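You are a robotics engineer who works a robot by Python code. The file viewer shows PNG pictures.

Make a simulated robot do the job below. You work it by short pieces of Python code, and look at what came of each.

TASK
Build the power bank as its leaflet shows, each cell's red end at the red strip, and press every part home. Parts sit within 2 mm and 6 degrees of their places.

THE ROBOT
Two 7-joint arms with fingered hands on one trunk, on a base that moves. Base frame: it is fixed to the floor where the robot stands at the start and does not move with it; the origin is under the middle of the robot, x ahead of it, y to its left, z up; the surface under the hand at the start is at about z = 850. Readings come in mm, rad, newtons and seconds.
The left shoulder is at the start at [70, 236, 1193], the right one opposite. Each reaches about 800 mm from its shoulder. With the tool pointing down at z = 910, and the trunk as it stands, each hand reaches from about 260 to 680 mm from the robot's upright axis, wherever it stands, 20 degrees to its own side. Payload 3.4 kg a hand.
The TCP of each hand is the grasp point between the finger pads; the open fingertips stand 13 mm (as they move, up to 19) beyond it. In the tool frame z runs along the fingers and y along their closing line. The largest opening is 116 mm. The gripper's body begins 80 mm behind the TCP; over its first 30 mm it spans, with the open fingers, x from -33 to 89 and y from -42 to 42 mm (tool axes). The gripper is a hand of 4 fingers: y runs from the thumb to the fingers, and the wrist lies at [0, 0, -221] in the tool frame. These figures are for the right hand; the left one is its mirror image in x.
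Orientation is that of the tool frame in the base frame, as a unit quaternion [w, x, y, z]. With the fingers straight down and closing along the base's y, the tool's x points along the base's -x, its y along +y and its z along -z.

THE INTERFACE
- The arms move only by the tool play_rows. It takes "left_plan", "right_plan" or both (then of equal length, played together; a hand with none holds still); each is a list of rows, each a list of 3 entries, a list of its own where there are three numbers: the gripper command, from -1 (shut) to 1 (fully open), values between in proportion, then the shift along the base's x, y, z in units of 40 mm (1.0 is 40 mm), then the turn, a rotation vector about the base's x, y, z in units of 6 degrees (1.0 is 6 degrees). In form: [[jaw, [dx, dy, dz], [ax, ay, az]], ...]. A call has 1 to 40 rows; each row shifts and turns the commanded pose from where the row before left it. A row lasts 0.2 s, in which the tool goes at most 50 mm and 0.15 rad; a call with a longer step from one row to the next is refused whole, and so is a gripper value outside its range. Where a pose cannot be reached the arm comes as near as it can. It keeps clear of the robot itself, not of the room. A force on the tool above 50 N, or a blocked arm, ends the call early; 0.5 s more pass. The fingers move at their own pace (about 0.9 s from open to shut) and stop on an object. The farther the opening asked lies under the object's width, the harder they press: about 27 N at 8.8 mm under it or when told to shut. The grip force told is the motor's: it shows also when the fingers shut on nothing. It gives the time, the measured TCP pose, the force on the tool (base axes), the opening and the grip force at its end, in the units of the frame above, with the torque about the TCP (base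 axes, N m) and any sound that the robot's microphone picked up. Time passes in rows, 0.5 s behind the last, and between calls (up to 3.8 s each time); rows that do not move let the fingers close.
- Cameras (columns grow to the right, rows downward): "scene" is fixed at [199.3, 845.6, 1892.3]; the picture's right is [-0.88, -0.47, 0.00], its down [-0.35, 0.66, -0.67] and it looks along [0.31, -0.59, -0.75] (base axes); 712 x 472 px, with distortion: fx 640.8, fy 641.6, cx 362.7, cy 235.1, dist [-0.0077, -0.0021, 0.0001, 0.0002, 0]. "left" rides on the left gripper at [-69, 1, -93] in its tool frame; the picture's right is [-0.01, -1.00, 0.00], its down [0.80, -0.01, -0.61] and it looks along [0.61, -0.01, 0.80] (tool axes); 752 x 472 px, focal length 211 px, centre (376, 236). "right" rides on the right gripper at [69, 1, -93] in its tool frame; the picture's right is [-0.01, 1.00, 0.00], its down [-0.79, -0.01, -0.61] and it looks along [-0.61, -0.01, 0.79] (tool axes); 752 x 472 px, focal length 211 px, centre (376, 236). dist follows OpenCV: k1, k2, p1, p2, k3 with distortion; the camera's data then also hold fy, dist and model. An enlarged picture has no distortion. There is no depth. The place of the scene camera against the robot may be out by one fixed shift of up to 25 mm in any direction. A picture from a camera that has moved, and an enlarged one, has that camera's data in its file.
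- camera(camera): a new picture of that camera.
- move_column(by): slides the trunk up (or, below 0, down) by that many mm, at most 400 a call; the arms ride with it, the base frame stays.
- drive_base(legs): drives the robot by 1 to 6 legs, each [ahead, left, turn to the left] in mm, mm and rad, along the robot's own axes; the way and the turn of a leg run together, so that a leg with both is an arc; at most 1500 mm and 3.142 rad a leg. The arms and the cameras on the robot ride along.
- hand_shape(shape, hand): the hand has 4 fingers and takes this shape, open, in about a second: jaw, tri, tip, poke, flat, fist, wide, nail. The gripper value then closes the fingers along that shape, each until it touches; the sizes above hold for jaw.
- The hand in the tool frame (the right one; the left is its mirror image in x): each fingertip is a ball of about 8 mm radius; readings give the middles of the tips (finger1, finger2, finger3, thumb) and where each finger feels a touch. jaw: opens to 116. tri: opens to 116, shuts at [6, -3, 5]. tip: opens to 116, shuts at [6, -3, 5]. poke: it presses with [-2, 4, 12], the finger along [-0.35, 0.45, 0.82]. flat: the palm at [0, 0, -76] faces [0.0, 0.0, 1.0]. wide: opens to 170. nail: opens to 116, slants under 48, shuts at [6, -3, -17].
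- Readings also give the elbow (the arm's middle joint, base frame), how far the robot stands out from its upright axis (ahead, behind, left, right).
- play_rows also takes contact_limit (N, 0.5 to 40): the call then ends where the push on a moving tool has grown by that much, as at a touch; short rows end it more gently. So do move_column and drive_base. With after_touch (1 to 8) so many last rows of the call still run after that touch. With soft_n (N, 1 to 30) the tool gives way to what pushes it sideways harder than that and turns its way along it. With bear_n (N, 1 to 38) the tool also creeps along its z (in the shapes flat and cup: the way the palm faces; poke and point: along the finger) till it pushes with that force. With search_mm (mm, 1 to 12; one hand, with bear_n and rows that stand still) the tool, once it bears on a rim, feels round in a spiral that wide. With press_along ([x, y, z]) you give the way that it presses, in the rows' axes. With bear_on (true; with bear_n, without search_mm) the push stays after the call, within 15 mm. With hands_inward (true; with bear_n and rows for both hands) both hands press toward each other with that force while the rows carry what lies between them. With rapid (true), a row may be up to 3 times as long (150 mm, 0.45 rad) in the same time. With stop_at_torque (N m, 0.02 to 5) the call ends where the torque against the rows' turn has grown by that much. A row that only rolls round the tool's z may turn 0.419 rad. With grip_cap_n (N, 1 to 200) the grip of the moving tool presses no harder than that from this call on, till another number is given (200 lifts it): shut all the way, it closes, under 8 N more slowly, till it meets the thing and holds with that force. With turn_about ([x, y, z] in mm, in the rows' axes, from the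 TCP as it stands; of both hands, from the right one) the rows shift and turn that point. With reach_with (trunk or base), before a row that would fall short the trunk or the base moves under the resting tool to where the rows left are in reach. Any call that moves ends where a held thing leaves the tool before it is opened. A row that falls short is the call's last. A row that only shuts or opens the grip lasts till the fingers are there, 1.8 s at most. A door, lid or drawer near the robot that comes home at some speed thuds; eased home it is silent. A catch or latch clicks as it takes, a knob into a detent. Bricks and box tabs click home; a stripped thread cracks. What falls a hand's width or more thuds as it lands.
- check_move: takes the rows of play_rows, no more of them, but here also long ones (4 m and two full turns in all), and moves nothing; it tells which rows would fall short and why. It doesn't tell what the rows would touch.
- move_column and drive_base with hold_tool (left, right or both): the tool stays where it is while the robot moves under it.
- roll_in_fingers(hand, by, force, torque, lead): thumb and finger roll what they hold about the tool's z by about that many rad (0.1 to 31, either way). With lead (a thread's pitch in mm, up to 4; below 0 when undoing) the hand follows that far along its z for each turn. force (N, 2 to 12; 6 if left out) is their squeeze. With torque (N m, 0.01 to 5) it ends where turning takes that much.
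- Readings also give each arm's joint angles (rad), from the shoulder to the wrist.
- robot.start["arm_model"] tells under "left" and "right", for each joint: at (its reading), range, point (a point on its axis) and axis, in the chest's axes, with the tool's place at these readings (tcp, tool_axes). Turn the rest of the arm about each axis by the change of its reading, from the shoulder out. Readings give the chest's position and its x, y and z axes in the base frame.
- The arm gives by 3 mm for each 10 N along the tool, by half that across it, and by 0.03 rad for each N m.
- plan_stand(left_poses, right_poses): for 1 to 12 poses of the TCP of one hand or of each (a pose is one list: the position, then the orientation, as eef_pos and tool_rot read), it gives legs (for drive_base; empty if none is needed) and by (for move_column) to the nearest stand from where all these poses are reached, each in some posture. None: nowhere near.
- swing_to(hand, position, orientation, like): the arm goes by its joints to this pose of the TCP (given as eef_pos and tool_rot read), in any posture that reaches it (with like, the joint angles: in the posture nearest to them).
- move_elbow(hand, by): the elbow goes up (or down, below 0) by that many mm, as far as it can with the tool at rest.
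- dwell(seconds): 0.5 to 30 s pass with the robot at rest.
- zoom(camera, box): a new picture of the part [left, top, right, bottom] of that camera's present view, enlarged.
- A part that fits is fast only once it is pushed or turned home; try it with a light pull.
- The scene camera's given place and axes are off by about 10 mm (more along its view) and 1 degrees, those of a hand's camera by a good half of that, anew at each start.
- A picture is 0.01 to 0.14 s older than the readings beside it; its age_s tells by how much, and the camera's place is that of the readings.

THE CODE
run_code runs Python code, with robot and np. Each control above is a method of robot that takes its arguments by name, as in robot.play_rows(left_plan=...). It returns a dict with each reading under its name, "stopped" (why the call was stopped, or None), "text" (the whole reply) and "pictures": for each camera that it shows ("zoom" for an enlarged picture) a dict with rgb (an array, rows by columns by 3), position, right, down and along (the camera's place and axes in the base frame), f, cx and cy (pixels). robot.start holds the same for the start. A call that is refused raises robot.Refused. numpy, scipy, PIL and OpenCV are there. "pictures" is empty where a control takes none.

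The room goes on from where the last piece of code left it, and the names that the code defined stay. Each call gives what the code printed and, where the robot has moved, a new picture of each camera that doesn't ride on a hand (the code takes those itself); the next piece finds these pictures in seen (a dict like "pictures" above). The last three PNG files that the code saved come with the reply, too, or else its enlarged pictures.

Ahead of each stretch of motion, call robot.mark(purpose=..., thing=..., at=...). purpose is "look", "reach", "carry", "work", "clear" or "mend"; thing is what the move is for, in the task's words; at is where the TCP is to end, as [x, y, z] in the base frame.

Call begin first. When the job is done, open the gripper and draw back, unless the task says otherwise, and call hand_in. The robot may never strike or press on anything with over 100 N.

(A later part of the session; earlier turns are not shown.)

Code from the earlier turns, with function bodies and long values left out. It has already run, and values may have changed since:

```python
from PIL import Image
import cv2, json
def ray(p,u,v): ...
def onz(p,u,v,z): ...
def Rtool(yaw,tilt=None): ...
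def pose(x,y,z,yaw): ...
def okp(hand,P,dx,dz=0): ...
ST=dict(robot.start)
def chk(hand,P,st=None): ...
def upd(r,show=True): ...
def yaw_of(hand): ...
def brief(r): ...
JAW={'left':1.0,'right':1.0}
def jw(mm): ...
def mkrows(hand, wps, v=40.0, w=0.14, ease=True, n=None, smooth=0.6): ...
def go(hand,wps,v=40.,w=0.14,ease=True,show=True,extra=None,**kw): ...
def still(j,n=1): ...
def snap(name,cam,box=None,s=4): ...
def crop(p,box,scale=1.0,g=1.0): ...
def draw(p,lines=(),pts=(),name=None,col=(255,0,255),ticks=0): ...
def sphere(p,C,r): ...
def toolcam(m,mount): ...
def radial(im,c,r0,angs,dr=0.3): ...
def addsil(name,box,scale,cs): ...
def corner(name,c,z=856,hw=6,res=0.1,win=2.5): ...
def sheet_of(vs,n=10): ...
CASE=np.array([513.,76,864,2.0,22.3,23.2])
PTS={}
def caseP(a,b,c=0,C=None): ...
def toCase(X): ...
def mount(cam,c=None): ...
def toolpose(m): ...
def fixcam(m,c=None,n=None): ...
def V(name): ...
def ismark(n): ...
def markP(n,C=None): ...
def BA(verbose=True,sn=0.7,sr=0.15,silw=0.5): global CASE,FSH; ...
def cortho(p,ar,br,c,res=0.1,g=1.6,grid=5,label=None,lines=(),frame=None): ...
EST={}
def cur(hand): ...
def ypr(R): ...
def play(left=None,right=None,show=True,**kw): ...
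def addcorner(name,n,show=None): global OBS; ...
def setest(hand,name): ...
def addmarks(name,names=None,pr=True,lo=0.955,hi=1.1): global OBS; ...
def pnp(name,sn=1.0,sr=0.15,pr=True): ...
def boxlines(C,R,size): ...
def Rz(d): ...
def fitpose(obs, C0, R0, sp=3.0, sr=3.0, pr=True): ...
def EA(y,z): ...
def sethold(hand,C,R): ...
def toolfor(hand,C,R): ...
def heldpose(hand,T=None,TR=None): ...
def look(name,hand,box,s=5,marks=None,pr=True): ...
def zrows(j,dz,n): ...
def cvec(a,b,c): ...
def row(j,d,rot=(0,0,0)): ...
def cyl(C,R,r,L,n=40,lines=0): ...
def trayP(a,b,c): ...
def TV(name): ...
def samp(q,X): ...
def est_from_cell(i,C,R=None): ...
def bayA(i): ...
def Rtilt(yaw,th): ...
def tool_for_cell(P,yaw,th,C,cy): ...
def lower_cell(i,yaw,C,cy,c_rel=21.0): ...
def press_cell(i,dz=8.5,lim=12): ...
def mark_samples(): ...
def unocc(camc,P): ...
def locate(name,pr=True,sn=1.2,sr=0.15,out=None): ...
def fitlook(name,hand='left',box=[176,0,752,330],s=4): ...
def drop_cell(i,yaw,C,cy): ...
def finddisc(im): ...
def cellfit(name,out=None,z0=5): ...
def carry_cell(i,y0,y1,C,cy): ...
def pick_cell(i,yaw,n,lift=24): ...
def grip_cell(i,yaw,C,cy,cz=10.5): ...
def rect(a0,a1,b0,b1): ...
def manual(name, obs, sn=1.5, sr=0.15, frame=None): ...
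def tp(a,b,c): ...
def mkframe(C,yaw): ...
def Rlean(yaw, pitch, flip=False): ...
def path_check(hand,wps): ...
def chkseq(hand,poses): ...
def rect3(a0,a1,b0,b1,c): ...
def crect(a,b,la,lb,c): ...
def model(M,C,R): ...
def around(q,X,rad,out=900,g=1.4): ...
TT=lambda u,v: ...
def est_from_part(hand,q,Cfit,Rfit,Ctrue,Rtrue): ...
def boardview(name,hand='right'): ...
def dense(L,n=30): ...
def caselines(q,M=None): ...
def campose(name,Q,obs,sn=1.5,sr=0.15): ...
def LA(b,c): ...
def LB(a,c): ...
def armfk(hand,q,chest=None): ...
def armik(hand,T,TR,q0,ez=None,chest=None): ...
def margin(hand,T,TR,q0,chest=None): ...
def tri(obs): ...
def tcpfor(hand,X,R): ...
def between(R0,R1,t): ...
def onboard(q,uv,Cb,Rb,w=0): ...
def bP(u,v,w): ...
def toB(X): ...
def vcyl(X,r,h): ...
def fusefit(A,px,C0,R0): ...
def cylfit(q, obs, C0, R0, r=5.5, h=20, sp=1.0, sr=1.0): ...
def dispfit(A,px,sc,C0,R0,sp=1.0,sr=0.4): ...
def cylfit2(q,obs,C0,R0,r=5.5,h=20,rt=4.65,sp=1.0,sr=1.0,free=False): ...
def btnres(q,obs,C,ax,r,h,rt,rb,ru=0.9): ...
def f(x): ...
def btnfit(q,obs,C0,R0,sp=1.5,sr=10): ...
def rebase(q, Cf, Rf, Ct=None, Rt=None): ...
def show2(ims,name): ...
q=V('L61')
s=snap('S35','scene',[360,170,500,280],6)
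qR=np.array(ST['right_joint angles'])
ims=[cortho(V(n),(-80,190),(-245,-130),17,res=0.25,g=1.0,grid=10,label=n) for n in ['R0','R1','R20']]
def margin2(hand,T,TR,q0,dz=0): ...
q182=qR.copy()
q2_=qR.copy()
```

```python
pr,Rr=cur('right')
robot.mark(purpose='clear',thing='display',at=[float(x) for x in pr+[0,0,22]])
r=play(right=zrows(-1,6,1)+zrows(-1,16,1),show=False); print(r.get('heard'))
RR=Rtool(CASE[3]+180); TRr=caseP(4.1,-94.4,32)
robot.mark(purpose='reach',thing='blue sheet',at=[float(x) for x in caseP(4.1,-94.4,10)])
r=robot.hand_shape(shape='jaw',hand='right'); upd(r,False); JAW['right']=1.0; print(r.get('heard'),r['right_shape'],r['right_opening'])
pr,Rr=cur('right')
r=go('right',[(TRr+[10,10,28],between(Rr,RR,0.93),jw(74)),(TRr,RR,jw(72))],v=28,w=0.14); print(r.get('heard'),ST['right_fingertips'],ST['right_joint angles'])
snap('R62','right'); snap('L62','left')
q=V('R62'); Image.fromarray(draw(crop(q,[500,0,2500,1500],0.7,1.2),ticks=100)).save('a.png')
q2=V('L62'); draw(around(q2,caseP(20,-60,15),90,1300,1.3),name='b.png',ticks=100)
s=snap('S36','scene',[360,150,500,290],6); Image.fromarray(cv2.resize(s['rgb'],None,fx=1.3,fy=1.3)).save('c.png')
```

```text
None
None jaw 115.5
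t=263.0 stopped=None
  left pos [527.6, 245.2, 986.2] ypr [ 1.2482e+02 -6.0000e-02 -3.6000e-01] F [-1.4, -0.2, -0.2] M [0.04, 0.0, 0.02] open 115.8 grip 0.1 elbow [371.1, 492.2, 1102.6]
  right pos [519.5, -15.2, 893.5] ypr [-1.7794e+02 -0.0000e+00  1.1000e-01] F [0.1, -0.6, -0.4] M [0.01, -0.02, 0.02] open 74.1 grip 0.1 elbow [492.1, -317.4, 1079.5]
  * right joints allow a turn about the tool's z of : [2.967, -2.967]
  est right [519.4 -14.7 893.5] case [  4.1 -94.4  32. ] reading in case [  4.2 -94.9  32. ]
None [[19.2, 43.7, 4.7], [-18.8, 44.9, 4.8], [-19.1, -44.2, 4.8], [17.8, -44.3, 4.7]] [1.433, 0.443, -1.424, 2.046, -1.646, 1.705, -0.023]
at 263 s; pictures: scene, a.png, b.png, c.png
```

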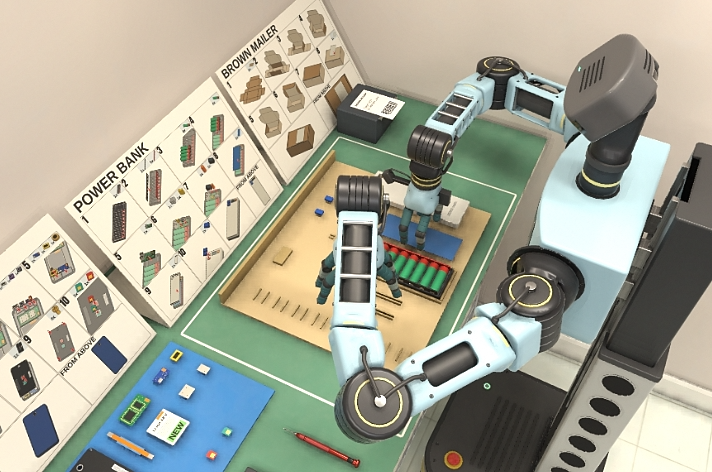

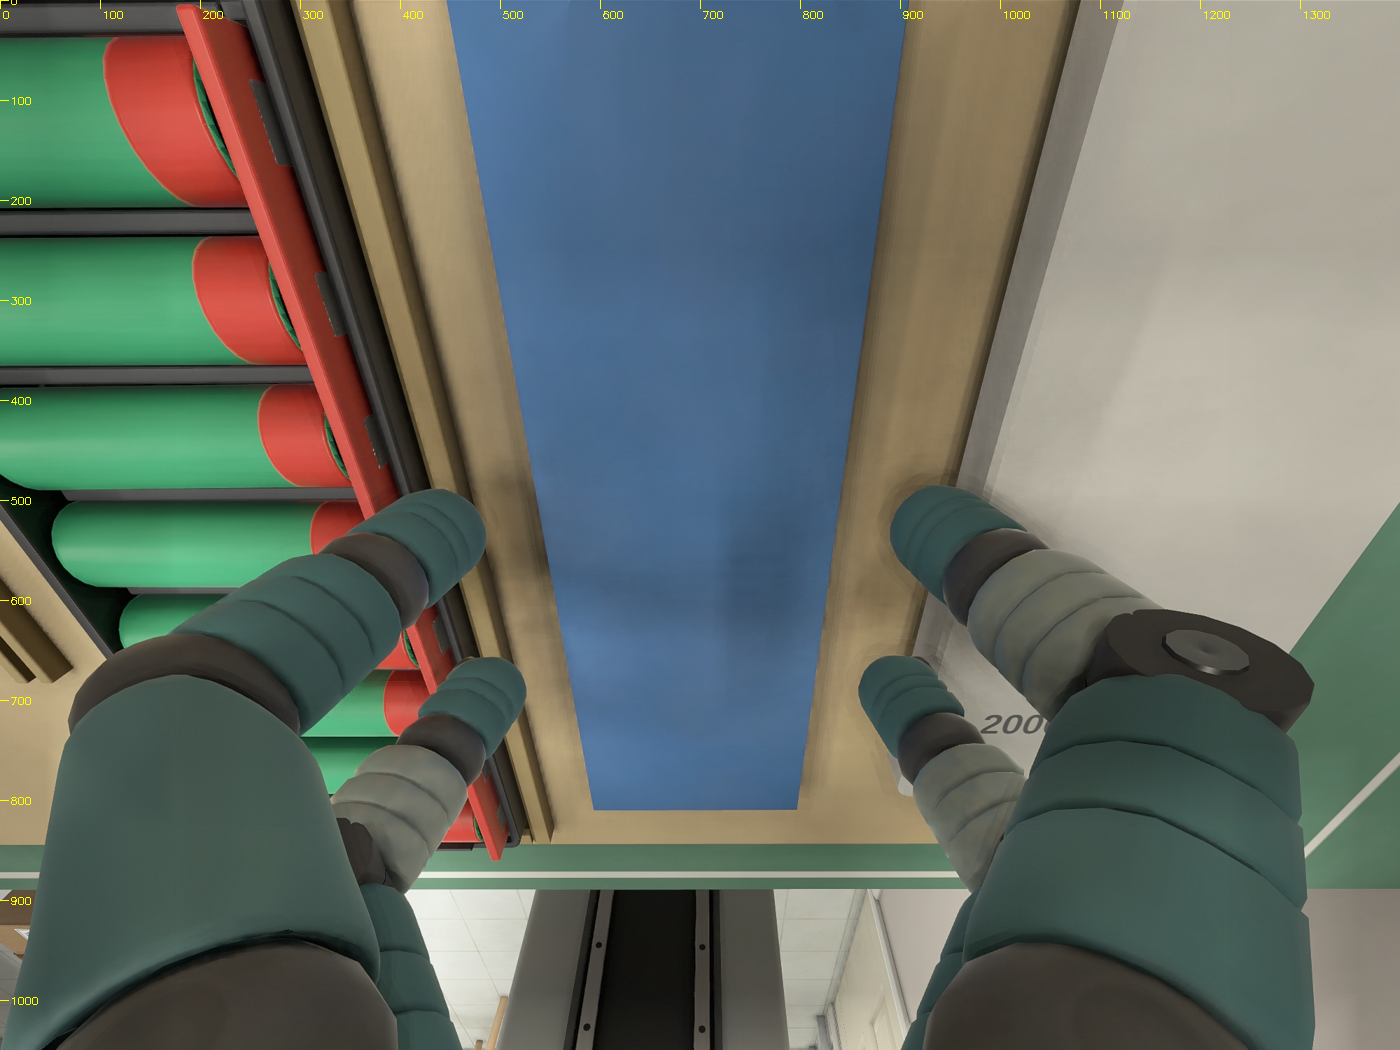

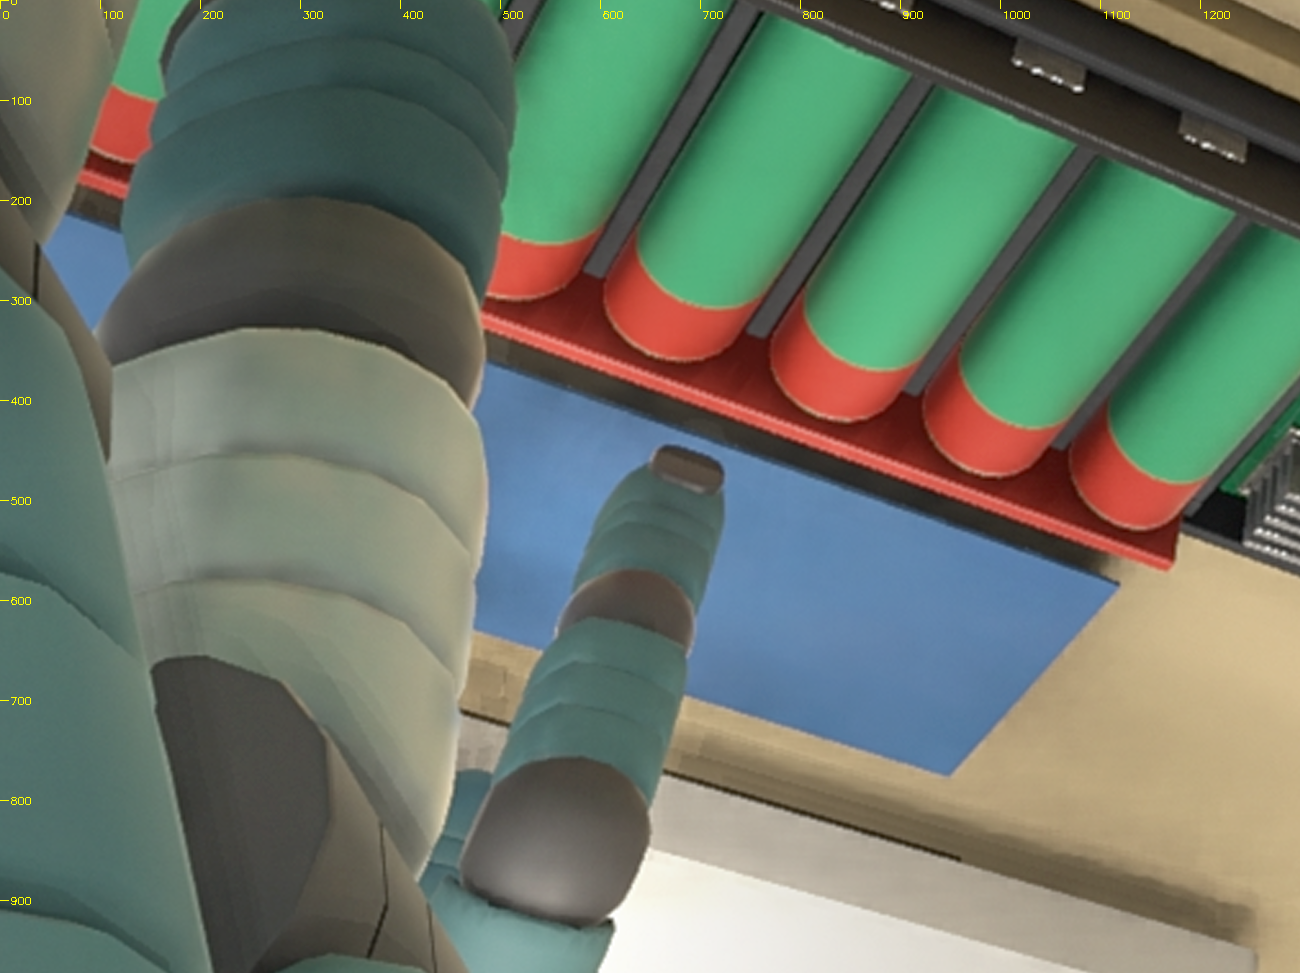

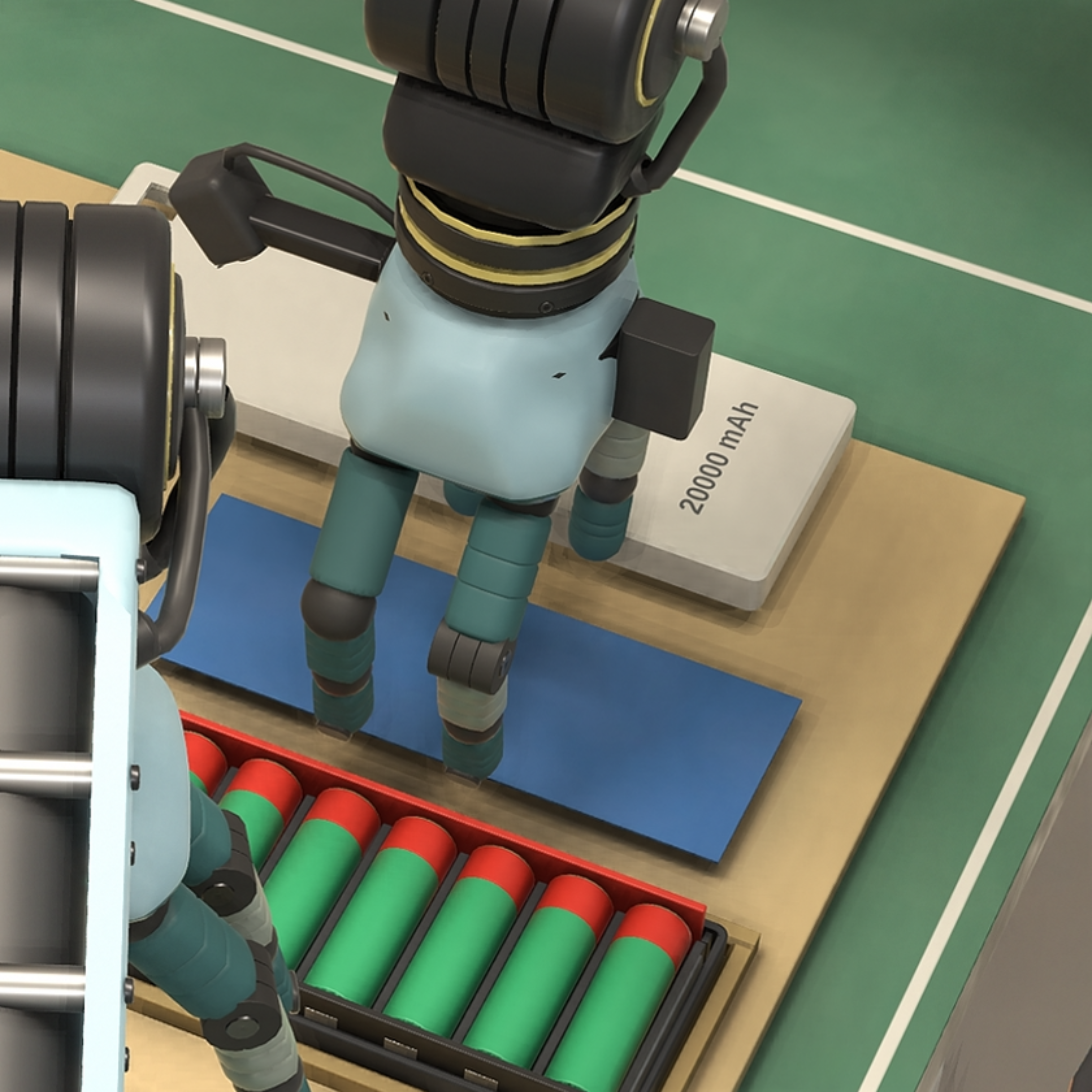

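```python
Qf=crop(q,[500,0,2500,1500],0.7,1.2)
def cz(q,uv,c): return np.round(toCase(onz(q,*uv,CASE[2]+c)),2)
print('T',toCase(q['T']),ypr(q['TR']))
print('sheet',[cz(Qf,uv,5.2) for uv in [(447,0),(530,470),(594,810),(797,810),(845,450),(906,0)]])
print('frame top outer',[cz(Qf,uv,3) for uv in [(331,0),(440,385)]],'base',[cz(Qf,uv,-3) for uv in [(352,0),(455,385)]])
print('lid top',[cz(Qf,uv,17) for uv in [(1127,0),(1010,420)]],'lower',[cz(Qf,uv,3) for uv in [(1079,0),(970,420)]])
A=crop(Qf,[180,420,600,860],2.2,1.0); B=crop(Qf,[800,420,1220,860],2.2,1.0)
tv=TV('R62')
tips=q['T']+q['TR'].apply(np.array(ST['right_fingertips']))
show2([draw(A,[sphere(A,t,8) for t in tips],ticks=100),draw(B,[sphere(B,t,8) for t in tips],ticks=100)],'a.png')
show2([cortho(q,(-10,90),(-70,-30),3,res=0.1,g=1.3,grid=5),cortho(q,(-10,90),(-160,-120),5.2,res=0.1,g=1.3,grid=5)],'b.png')
```

```text
T [  4.05741721 -94.14198994  31.05335155] [-1.77959387e+02 -1.05833202e-01  1.38761532e-02]
sheet [array([ 91.23, -62.45,   5.2 ]), array([ 26.92, -61.96,   5.2 ]), array([-79.41, -62.37,   5.2 ]), array([ -79.53, -125.29,    5.2 ]), array([  30.58, -124.83,    5.2 ]), array([  90.8 , -124.71,    5.2 ])]
frame top outer [array([ 91.77, -45.73,   3.  ]), array([ 42.4 , -47.25,   3.  ])] base [array([ 92.94, -46.21,  -3.  ]), array([ 41.1 , -47.72,  -3.  ])]
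lid top [array([  88.34, -148.88,   17.  ]), array([  39.27, -149.73,   17.  ])] lower [array([  91.07, -149.06,    3.  ]), array([  35.53, -148.86,    3.  ])]
at 263 s; pictures: a.png, b.png
```

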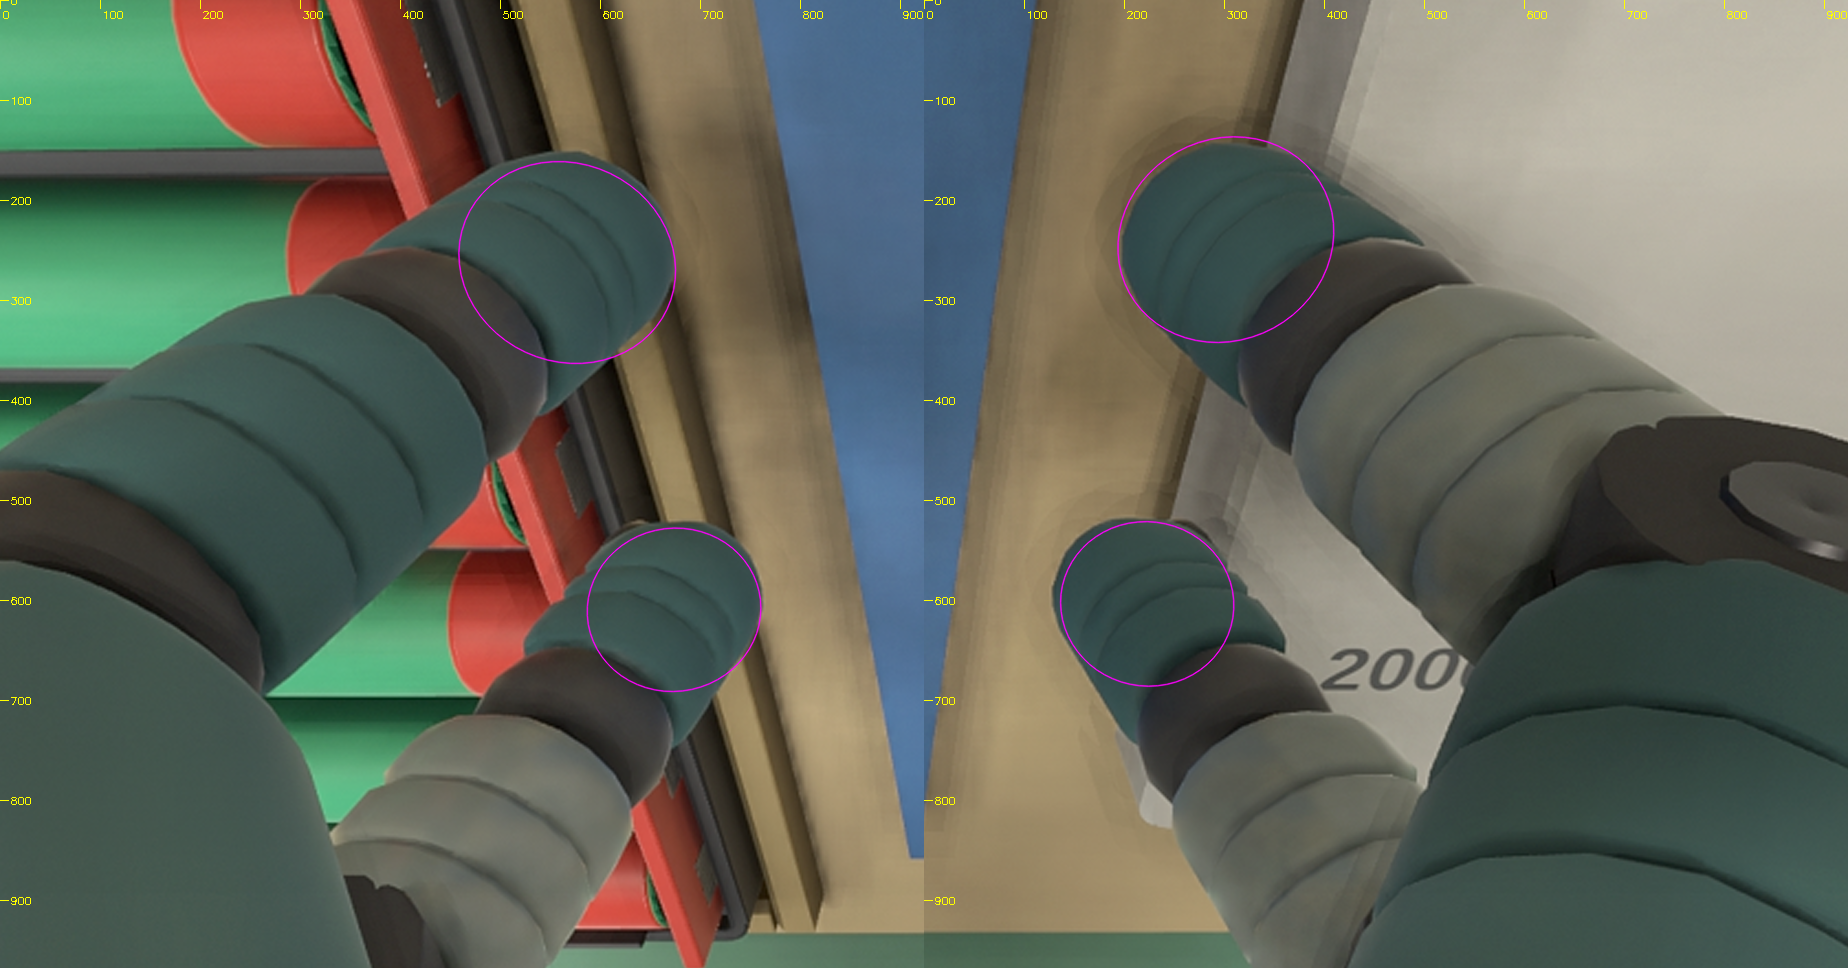

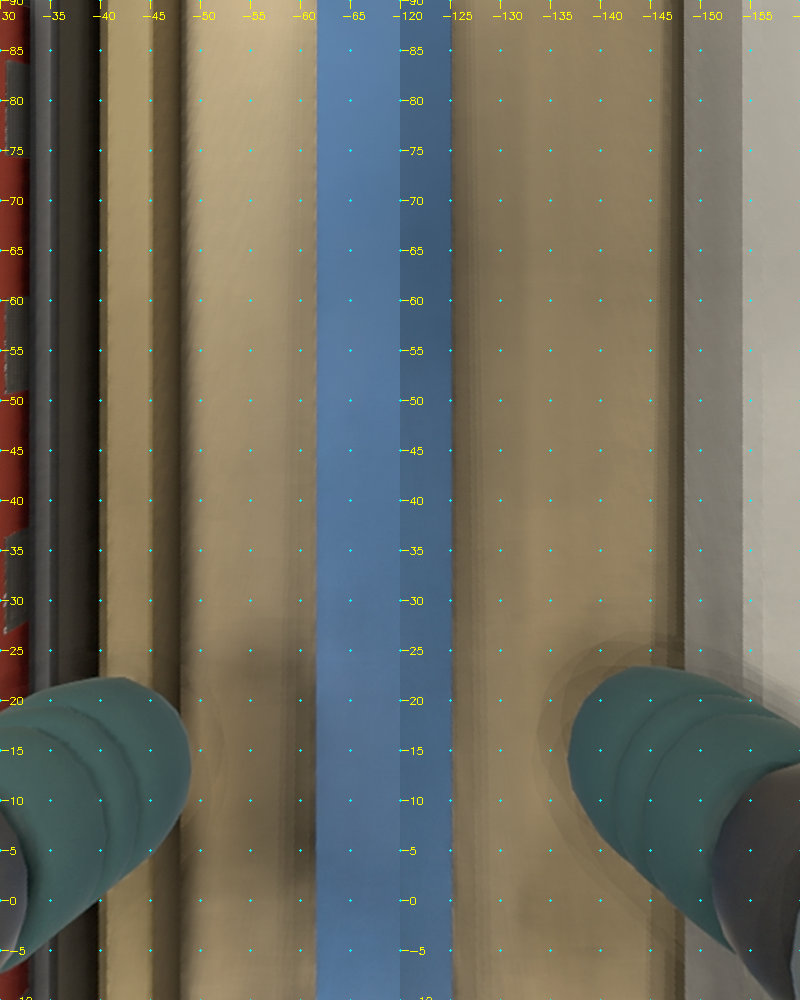

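```python
def ontool(q,uv,x):
    o=q['TR'].inv().apply(q['position']-q['T']); d=q['TR'].inv().apply(ray(q,*uv)); return o+d*(x-o[0])/d[0]
print(ontool(A,(567,258),19),ontool(A,(418,368),19),ontool(A,(675,603),-19),ontool(A,(572,735),-19),ontool(A,(630,521),-14),ontool(B,(255,520),-14))
EST['right']=(caseP(4.06,-94.14,33.0),q['TR'])
RR=Rtool(CASE[3]+180); TRr=caseP(4.2,-94.7,4.5+13)
r=go('right',[(TRr+[0,0,7],RR,jw(67)),(TRr,RR,jw(67))],v=6,contact_limit=2.5); print(ST['right_fingertips'])
snap('R63','right'); q=V('R63'); print('T',toCase(q['T']),ypr(q['TR']))
show2([cortho(q,(-10,80),(-70,-30),3,res=0.1,g=1.3,grid=5),cortho(q,(-10,80),(-70,-50),5.2,res=0.1,g=1.3,grid=5),cortho(q,(-10,80),(-160,-120),5.2,res=0.1,g=1.3,grid=5),cortho(q,(-90,-60),(-130,-55),5.2,res=0.15,g=1.3,grid=5)],'b.png')
Qf=crop(q,[500,0,2500,1500],0.7,1.2); tips=q['T']+q['TR'].apply(np.array(ST['right_fingertips'])); print(toCase(tips))
draw(Qf,[sphere(Qf,t,8) for t in tips],name='a.png',ticks=100)
```

```text
[ 19.         -43.73866005   3.27487511] [ 19.         -47.75600979 -14.09627315] [-19.         -44.52577693   5.6689806 ] [-19.         -48.30120613 -12.20760024] [-14.         -49.96481982  12.55464869] [-14.          49.19804117  11.98913656]
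t=264.4 stopped=None
  left pos [527.6, 245.2, 986.2] ypr [ 1.2482e+02 -6.0000e-02 -3.6000e-01] F [-0.6, -0.4, 0.1] M [0.0, 0.02, 0.01] open 115.8 grip 0.1 elbow [371.1, 492.2, 1102.6]
  right pos [518.0, -15.3, 879.5] ypr [-1.7794e+02 -1.2000e-01  1.1000e-01] F [-0.3, -0.5, 0.1] M [0.0, -0.01, 0.01] open 67.4 grip 0.2 elbow [487.7, -319.7, 1071.1]
  * right joints allow a turn about the tool's z of : [2.967, -2.967]
  est right [519.5 -15.  879. ] case [  4.2 -94.7  17.5] reading in case [  2.7 -94.9  18. ]
[[18.6, 40.9, 5.1], [-18.7, 41.5, 4.6], [-19.5, -41.2, 5.1], [17.7, -42.1, 5.8]]
T [  3.91846104 -93.92124193  16.21652291] [-1.77849847e+02 -7.56883043e-02  4.72564751e-02]
[[  22.67374396 -134.75141217   11.12569183]
 [ -14.62289264 -135.49884346   11.67545975]
 [ -15.75144435  -52.80310772   11.10830784]
 [  21.4437401   -51.75624127   10.35842482]]
at 264 s; pictures: scene, b.png, a.png
```

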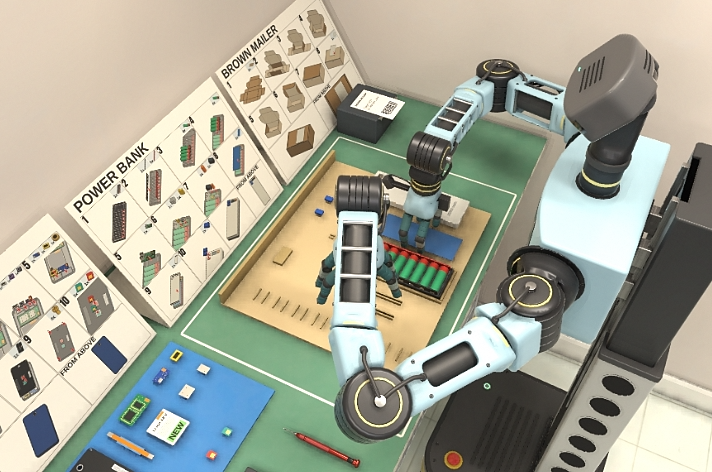

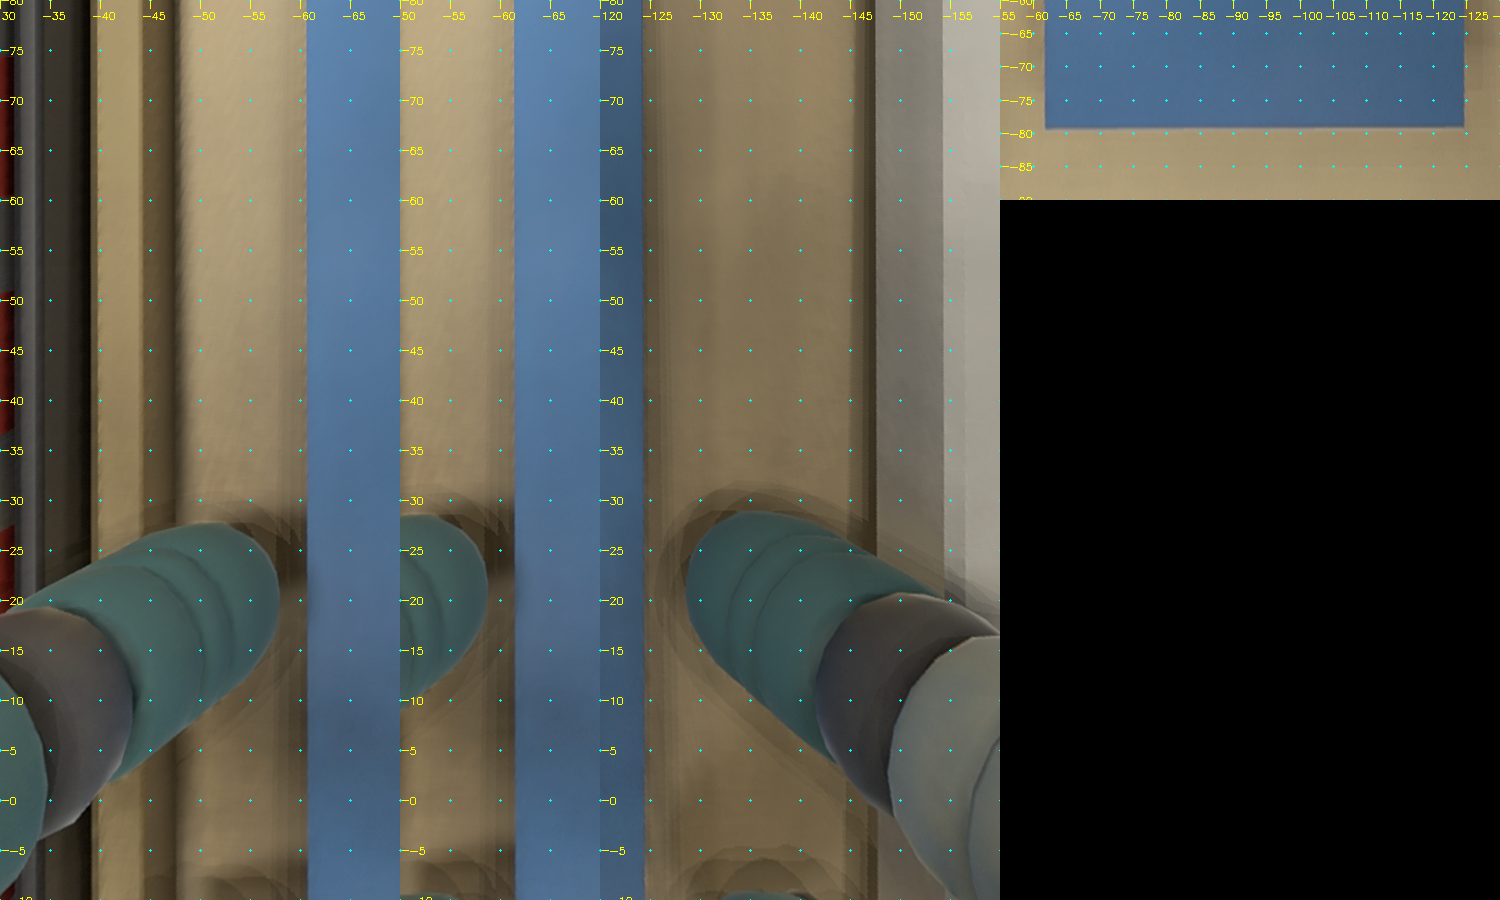

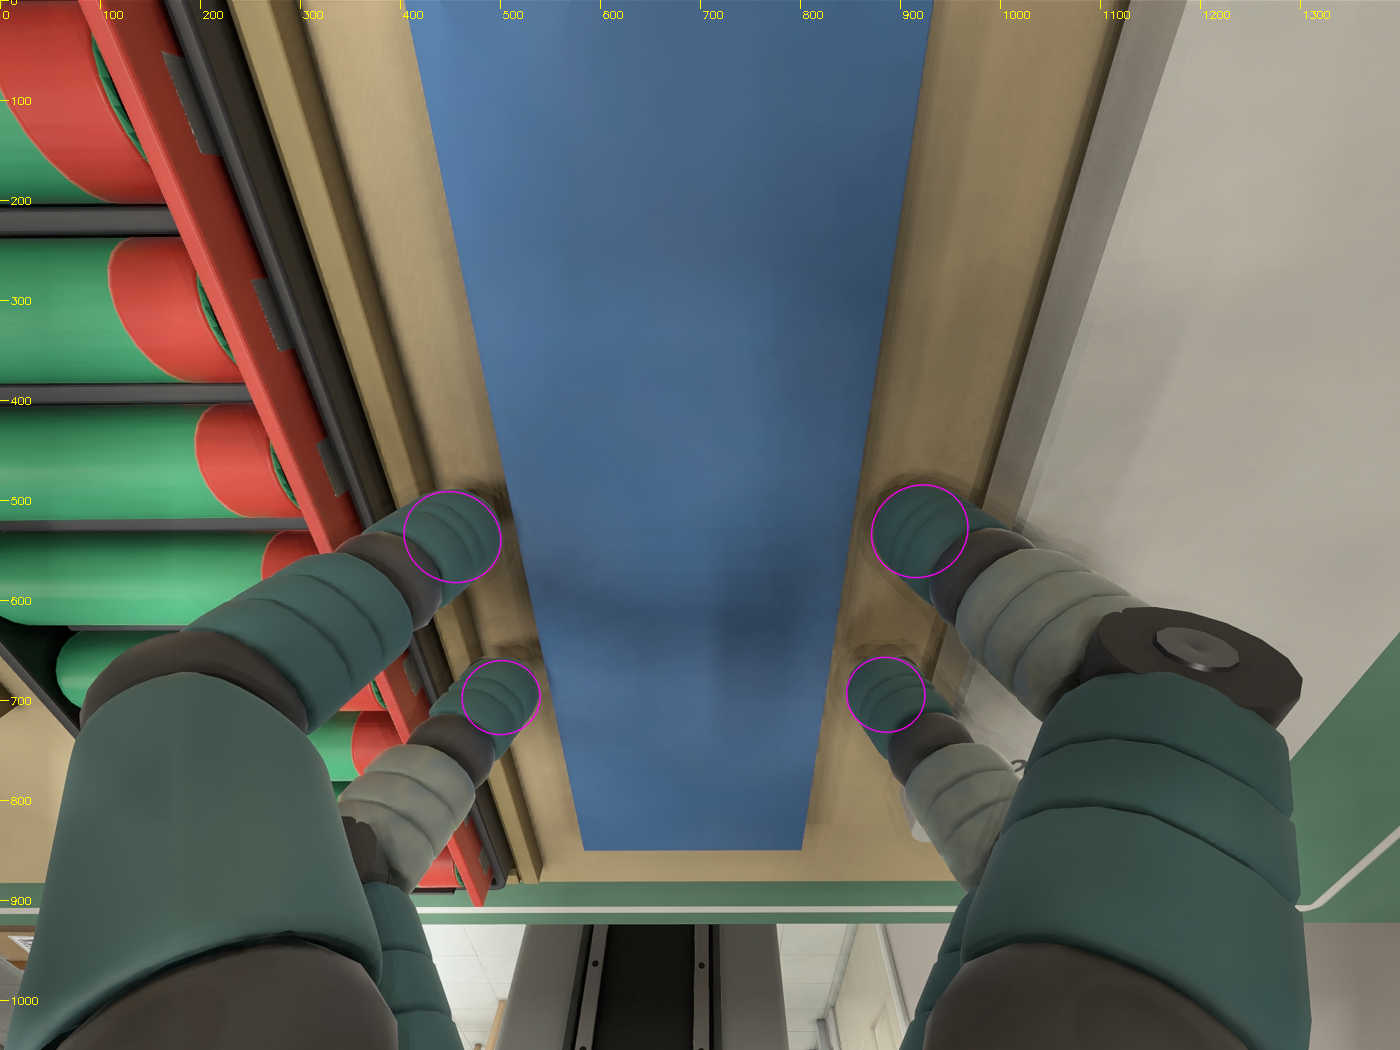

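```python
j=jw(67)
r=play(right=[row(j,cvec(0,-0.2,-2.5)),row(j,[0,0,-2.0]),row(j,[0,0,-1.5]),row(j,[0,0,-1.0])],contact_limit=2.0); print(ST['right_fingertips'])
snap('R64','right'); q=V('R64'); print('T',toCase(q['T']),ypr(q['TR']))
show2([cortho(q,(-10,80),(-70,-30),3,res=0.1,g=1.3,grid=5),cortho(q,(-30,60),(-70,-50),5.2,res=0.1,g=1.3,grid=5),cortho(q,(-30,60),(-160,-120),5.2,res=0.1,g=1.3,grid=5),cortho(q,(-90,-60),(-130,-55),5.2,res=0.15,g=1.3,grid=5)],'b.png')
Qf=crop(q,[500,0,2500,1500],0.7,1.2); tips=q['T']+q['TR'].apply(np.array(ST['right_fingertips'])); print(toCase(tips))
```

```text
t=265.5 stopped=None
  left pos [527.6, 245.3, 986.2] ypr [ 1.2482e+02 -6.0000e-02 -3.6000e-01] F [-0.2, 0.4, -0.3] M [-0.05, -0.01, -0.02] open 115.8 grip 0.1 elbow [371.1, 492.2, 1102.6]
  right pos [518.9, -15.4, 871.6] ypr [-1.7794e+02 -0.0000e+00  1.1000e-01] F [0.2, 0.2, 0.7] M [0.02, 0.03, 0.04] open 67.5 grip 0.0 elbow [488.5, -319.2, 1069.9]
  * right_touch : [None, None, [-18.1, -44.5, 13.0], None]
  * right joints allow a turn about the tool's z of : [3.142, -2.967]
  est right [519.5 -15.2 872. ] case [  4.2 -94.9  10.5] reading in case [  3.6 -95.   10.1]
[[18.6, 40.9, 5.1], [-18.7, 41.5, 4.6], [-19.5, -41.2, 5.1], [17.7, -42.1, 5.8]]
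T [  4.98997918 -94.94995452  10.23810888] [-1.77869248e+02 -1.06115734e-02  5.92589876e-02]
[[  23.73721072 -135.78751279    5.17696826]
 [ -13.56027756 -136.522212      5.68449676]
 [ -14.66018491  -53.82621737    5.09911154]
 [  22.53618012  -52.7920898     4.3912914 ]]
at 266 s; pictures: scene, b.png
```

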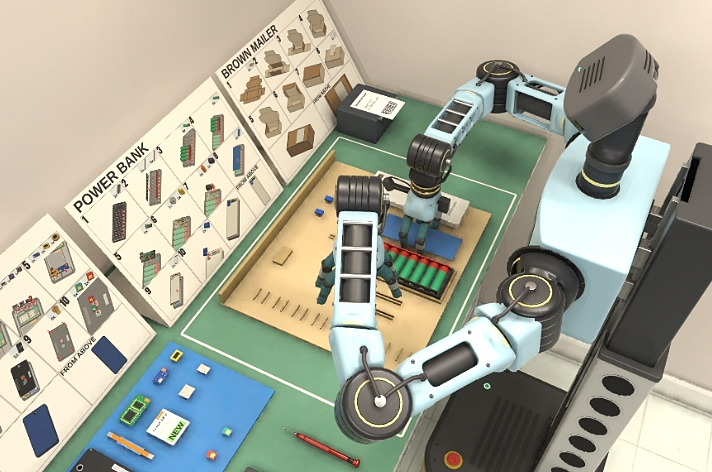

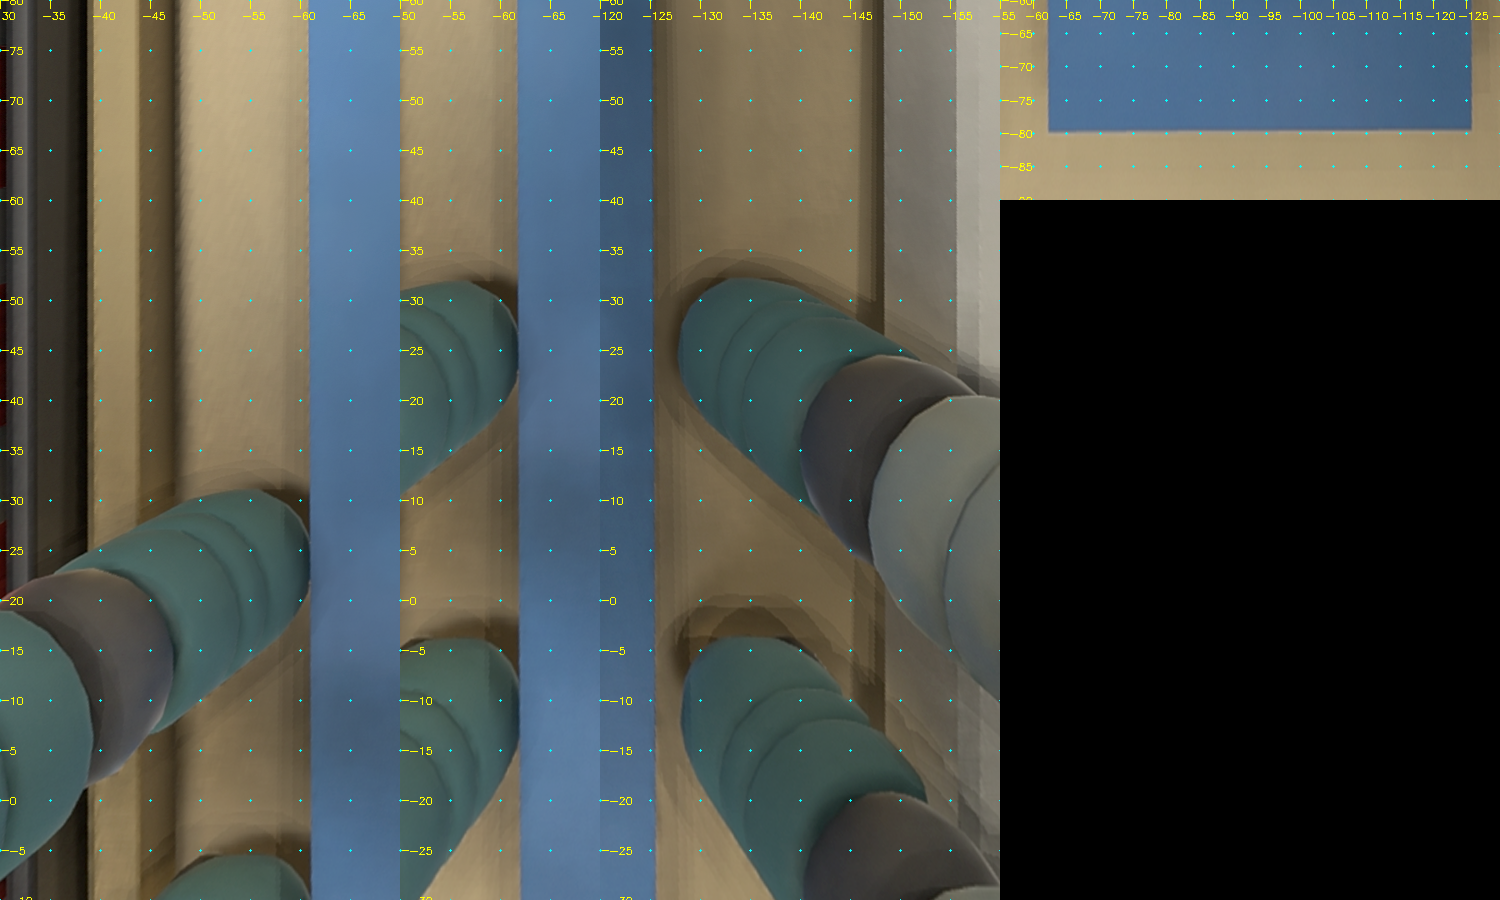

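```python
r=play(right=[row(jw(64),[0,0,0.4])]+still(jw(52),3),grip_cap_n=10); print(ST['right_fingertips'])
snap('R65','right'); q=V('R65'); print('T',toCase(q['T']),ypr(q['TR']))
show2([cortho(q,(-30,60),(-75,-45),5.2,res=0.1,g=1.3,grid=5),cortho(q,(-30,60),(-145,-115),5.2,res=0.1,g=1.3,grid=5),cortho(q,(-90,-60),(-130,-55),5.2,res=0.15,g=1.3,grid=5)],'b.png')
```

```text
t=267.0 stopped=None
  left pos [527.6, 245.3, 986.1] ypr [ 1.2482e+02 -6.0000e-02 -3.6000e-01] F [0.5, 1.0, -0.7] M [0.01, -0.02, -0.01] open 115.8 grip 0.1 elbow [371.7, 485.5, 1104.7]
  right pos [518.7, -16.2, 873.7] ypr [-1.7794e+02 -0.0000e+00  1.1000e-01] F [-0.2, -0.3, 3.9] M [0.03, -0.04, -0.03] open 60.6 grip 5.6 elbow [488.5, -319.2, 1069.9]
  * left_mean force : [0.01, 0.01, 0.0]
  * right_mean force : [0.09, 0.31, 3.95]
  * right_touch : [[18.4, 31.4, 7.4], [-19.7, 32.2, 7.5], [-19.6, -31.9, 7.0], [17.5, -32.2, 7.0]]
  * right joints allow a turn about the tool's z of : [3.142, -2.967]
  est right [519.5 -15.2 872.4] case [  4.2 -94.9  10.9] reading in case [  3.4 -95.8  12.2]
[[19.1, 37.5, 5.2], [-19.1, 36.9, 4.7], [-19.2, -37.6, 4.7], [17.9, -37.9, 4.9]]
T [  4.65741776 -95.01921051  11.25834151] [-1.78014709e+02 -2.78791550e-02  9.26738658e-02]
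at 267 s; pictures: scene, b.png
```

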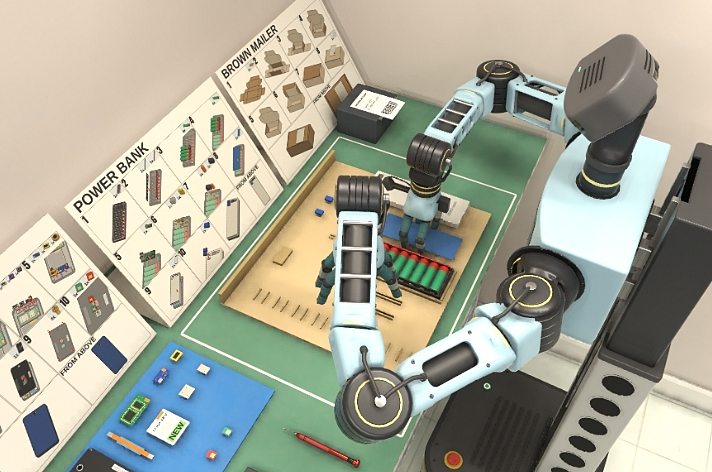

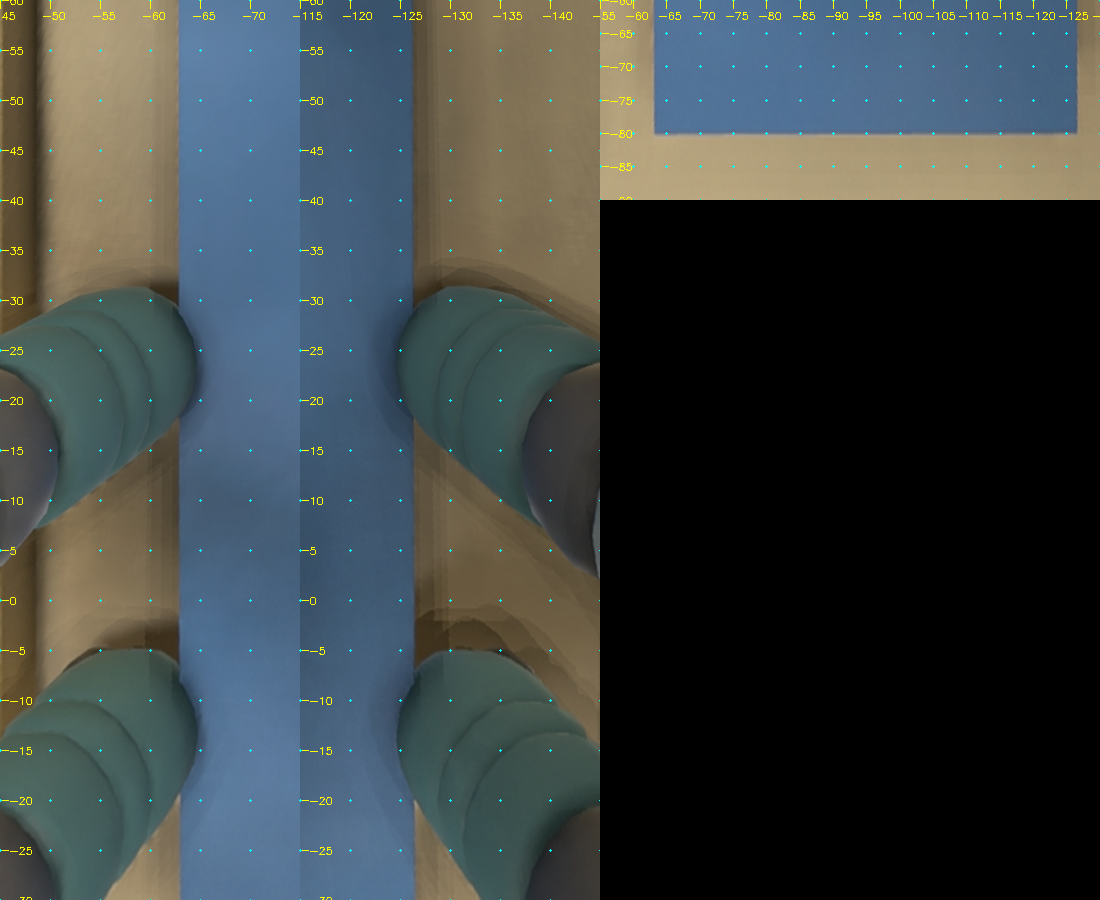

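```python
robot.mark(purpose='mend',thing='blue sheet',at=[float(x) for x in cur('right')[0]+[0,0,-2]])
r=play(right=[row(jw(65),[0,0,0]),row(jw(65),[0,0,-1.2]),row(jw(65),[0,0,-1.2]),row(jw(65),[0,0,0]),row(jw(65),[0,0,0])]); print(ST['right_fingertips'])
```

```text
t=268.6 stopped=None
  left pos [527.2, 245.3, 986.3] ypr [ 1.2482e+02 -6.0000e-02 -3.6000e-01] F [0.8, 0.6, 0.0] M [0.02, -0.01, 0.01] open 115.8 grip 0.0 elbow [371.7, 485.5, 1104.7]
  right pos [518.0, -17.3, 870.9] ypr [-1.7794e+02  1.1000e-01  0.0000e+00] F [-1.0, 0.6, 5.6] M [0.06, -0.03, 0.01] open 64.7 grip 0.1 elbow [487.4, -320.7, 1072.0]
  * left_mean force : [-0.34, -0.02, 0.37]
  * right_mean force : [-1.47, 0.18, 5.89]
  * right_touch : [[17.8, 43.7, 12.7], [-18.7, 42.5, 12.1], [-19.1, -42.5, 12.0], [19.6, -45.2, 12.5]]
  * right joints allow a turn about the tool's z of : [3.142, -2.967]
  est right [519.5 -15.2 870. ] case [  4.2 -94.9   8.5] reading in case [  2.6 -96.9   9.4]
[[19.4, 38.5, 4.7], [-19.1, 39.2, 5.3], [-19.3, -40.3, 4.9], [18.4, -41.8, 4.9]]
at 269 s; pictures: scene
```

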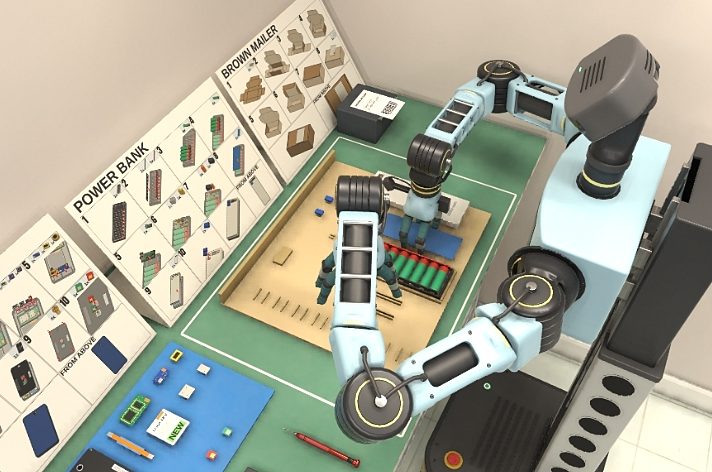

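```python
robot.mark(purpose='reach',thing='blue sheet',at=[float(x) for x in cur('right')[0]])
r=play(right=still(jw(50),4),grip_cap_n=14); print(ST['right_fingertips'])
snap('R66','right'); q=V('R66'); print('T',toCase(q['T']),ypr(q['TR']))
show2([cortho(q,(-30,60),(-75,-45),5.2,res=0.1,g=1.3,grid=5),cortho(q,(-30,60),(-145,-115),5.2,res=0.1,g=1.3,grid=5),cortho(q,(-90,-60),(-130,-55),5.2,res=0.15,g=1.3,grid=5)],'b.png')
```

```text
t=269.6 stopped=None
  left pos [527.4, 245.3, 986.3] ypr [ 1.2482e+02 -6.0000e-02 -3.6000e-01] F [0.4, 0.6, 0.8] M [-0.02, -0.01, 0.01] open 115.8 grip 0.0 elbow [371.7, 485.5, 1104.7]
  right pos [518.5, -17.3, 870.8] ypr [-1.7794e+02 -0.0000e+00  1.1000e-01] F [-1.0, -0.2, 5.6] M [-0.01, -0.01, 0.02] open 57.7 grip 14.0 elbow [487.4, -320.7, 1072.0]
  * left_mean force : [-0.1, -0.15, -0.34]
  * right_mean force : [-0.74, 0.16, 6.31]
  * right_touch : [[19.2, 32.2, 5.0], [-19.4, 32.3, 4.5], [-19.0, -32.0, 5.1], [18.3, -31.6, 5.4]]
  * right joints allow a turn about the tool's z of : [3.142, -2.967]
  est right [519.5 -15.2 870. ] case [  4.2 -94.9   8.5] reading in case [  3.1 -96.9   9.3]
[[19.3, 36.6, 5.4], [-18.7, 37.4, 5.7], [-19.1, -36.9, 4.7], [18.0, -37.1, 4.4]]
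T [  4.6369361  -95.7887786    9.68144301] [-1.77879735e+02  3.68779986e-02  3.80293831e-02]
at 270 s; pictures: scene, b.png
```

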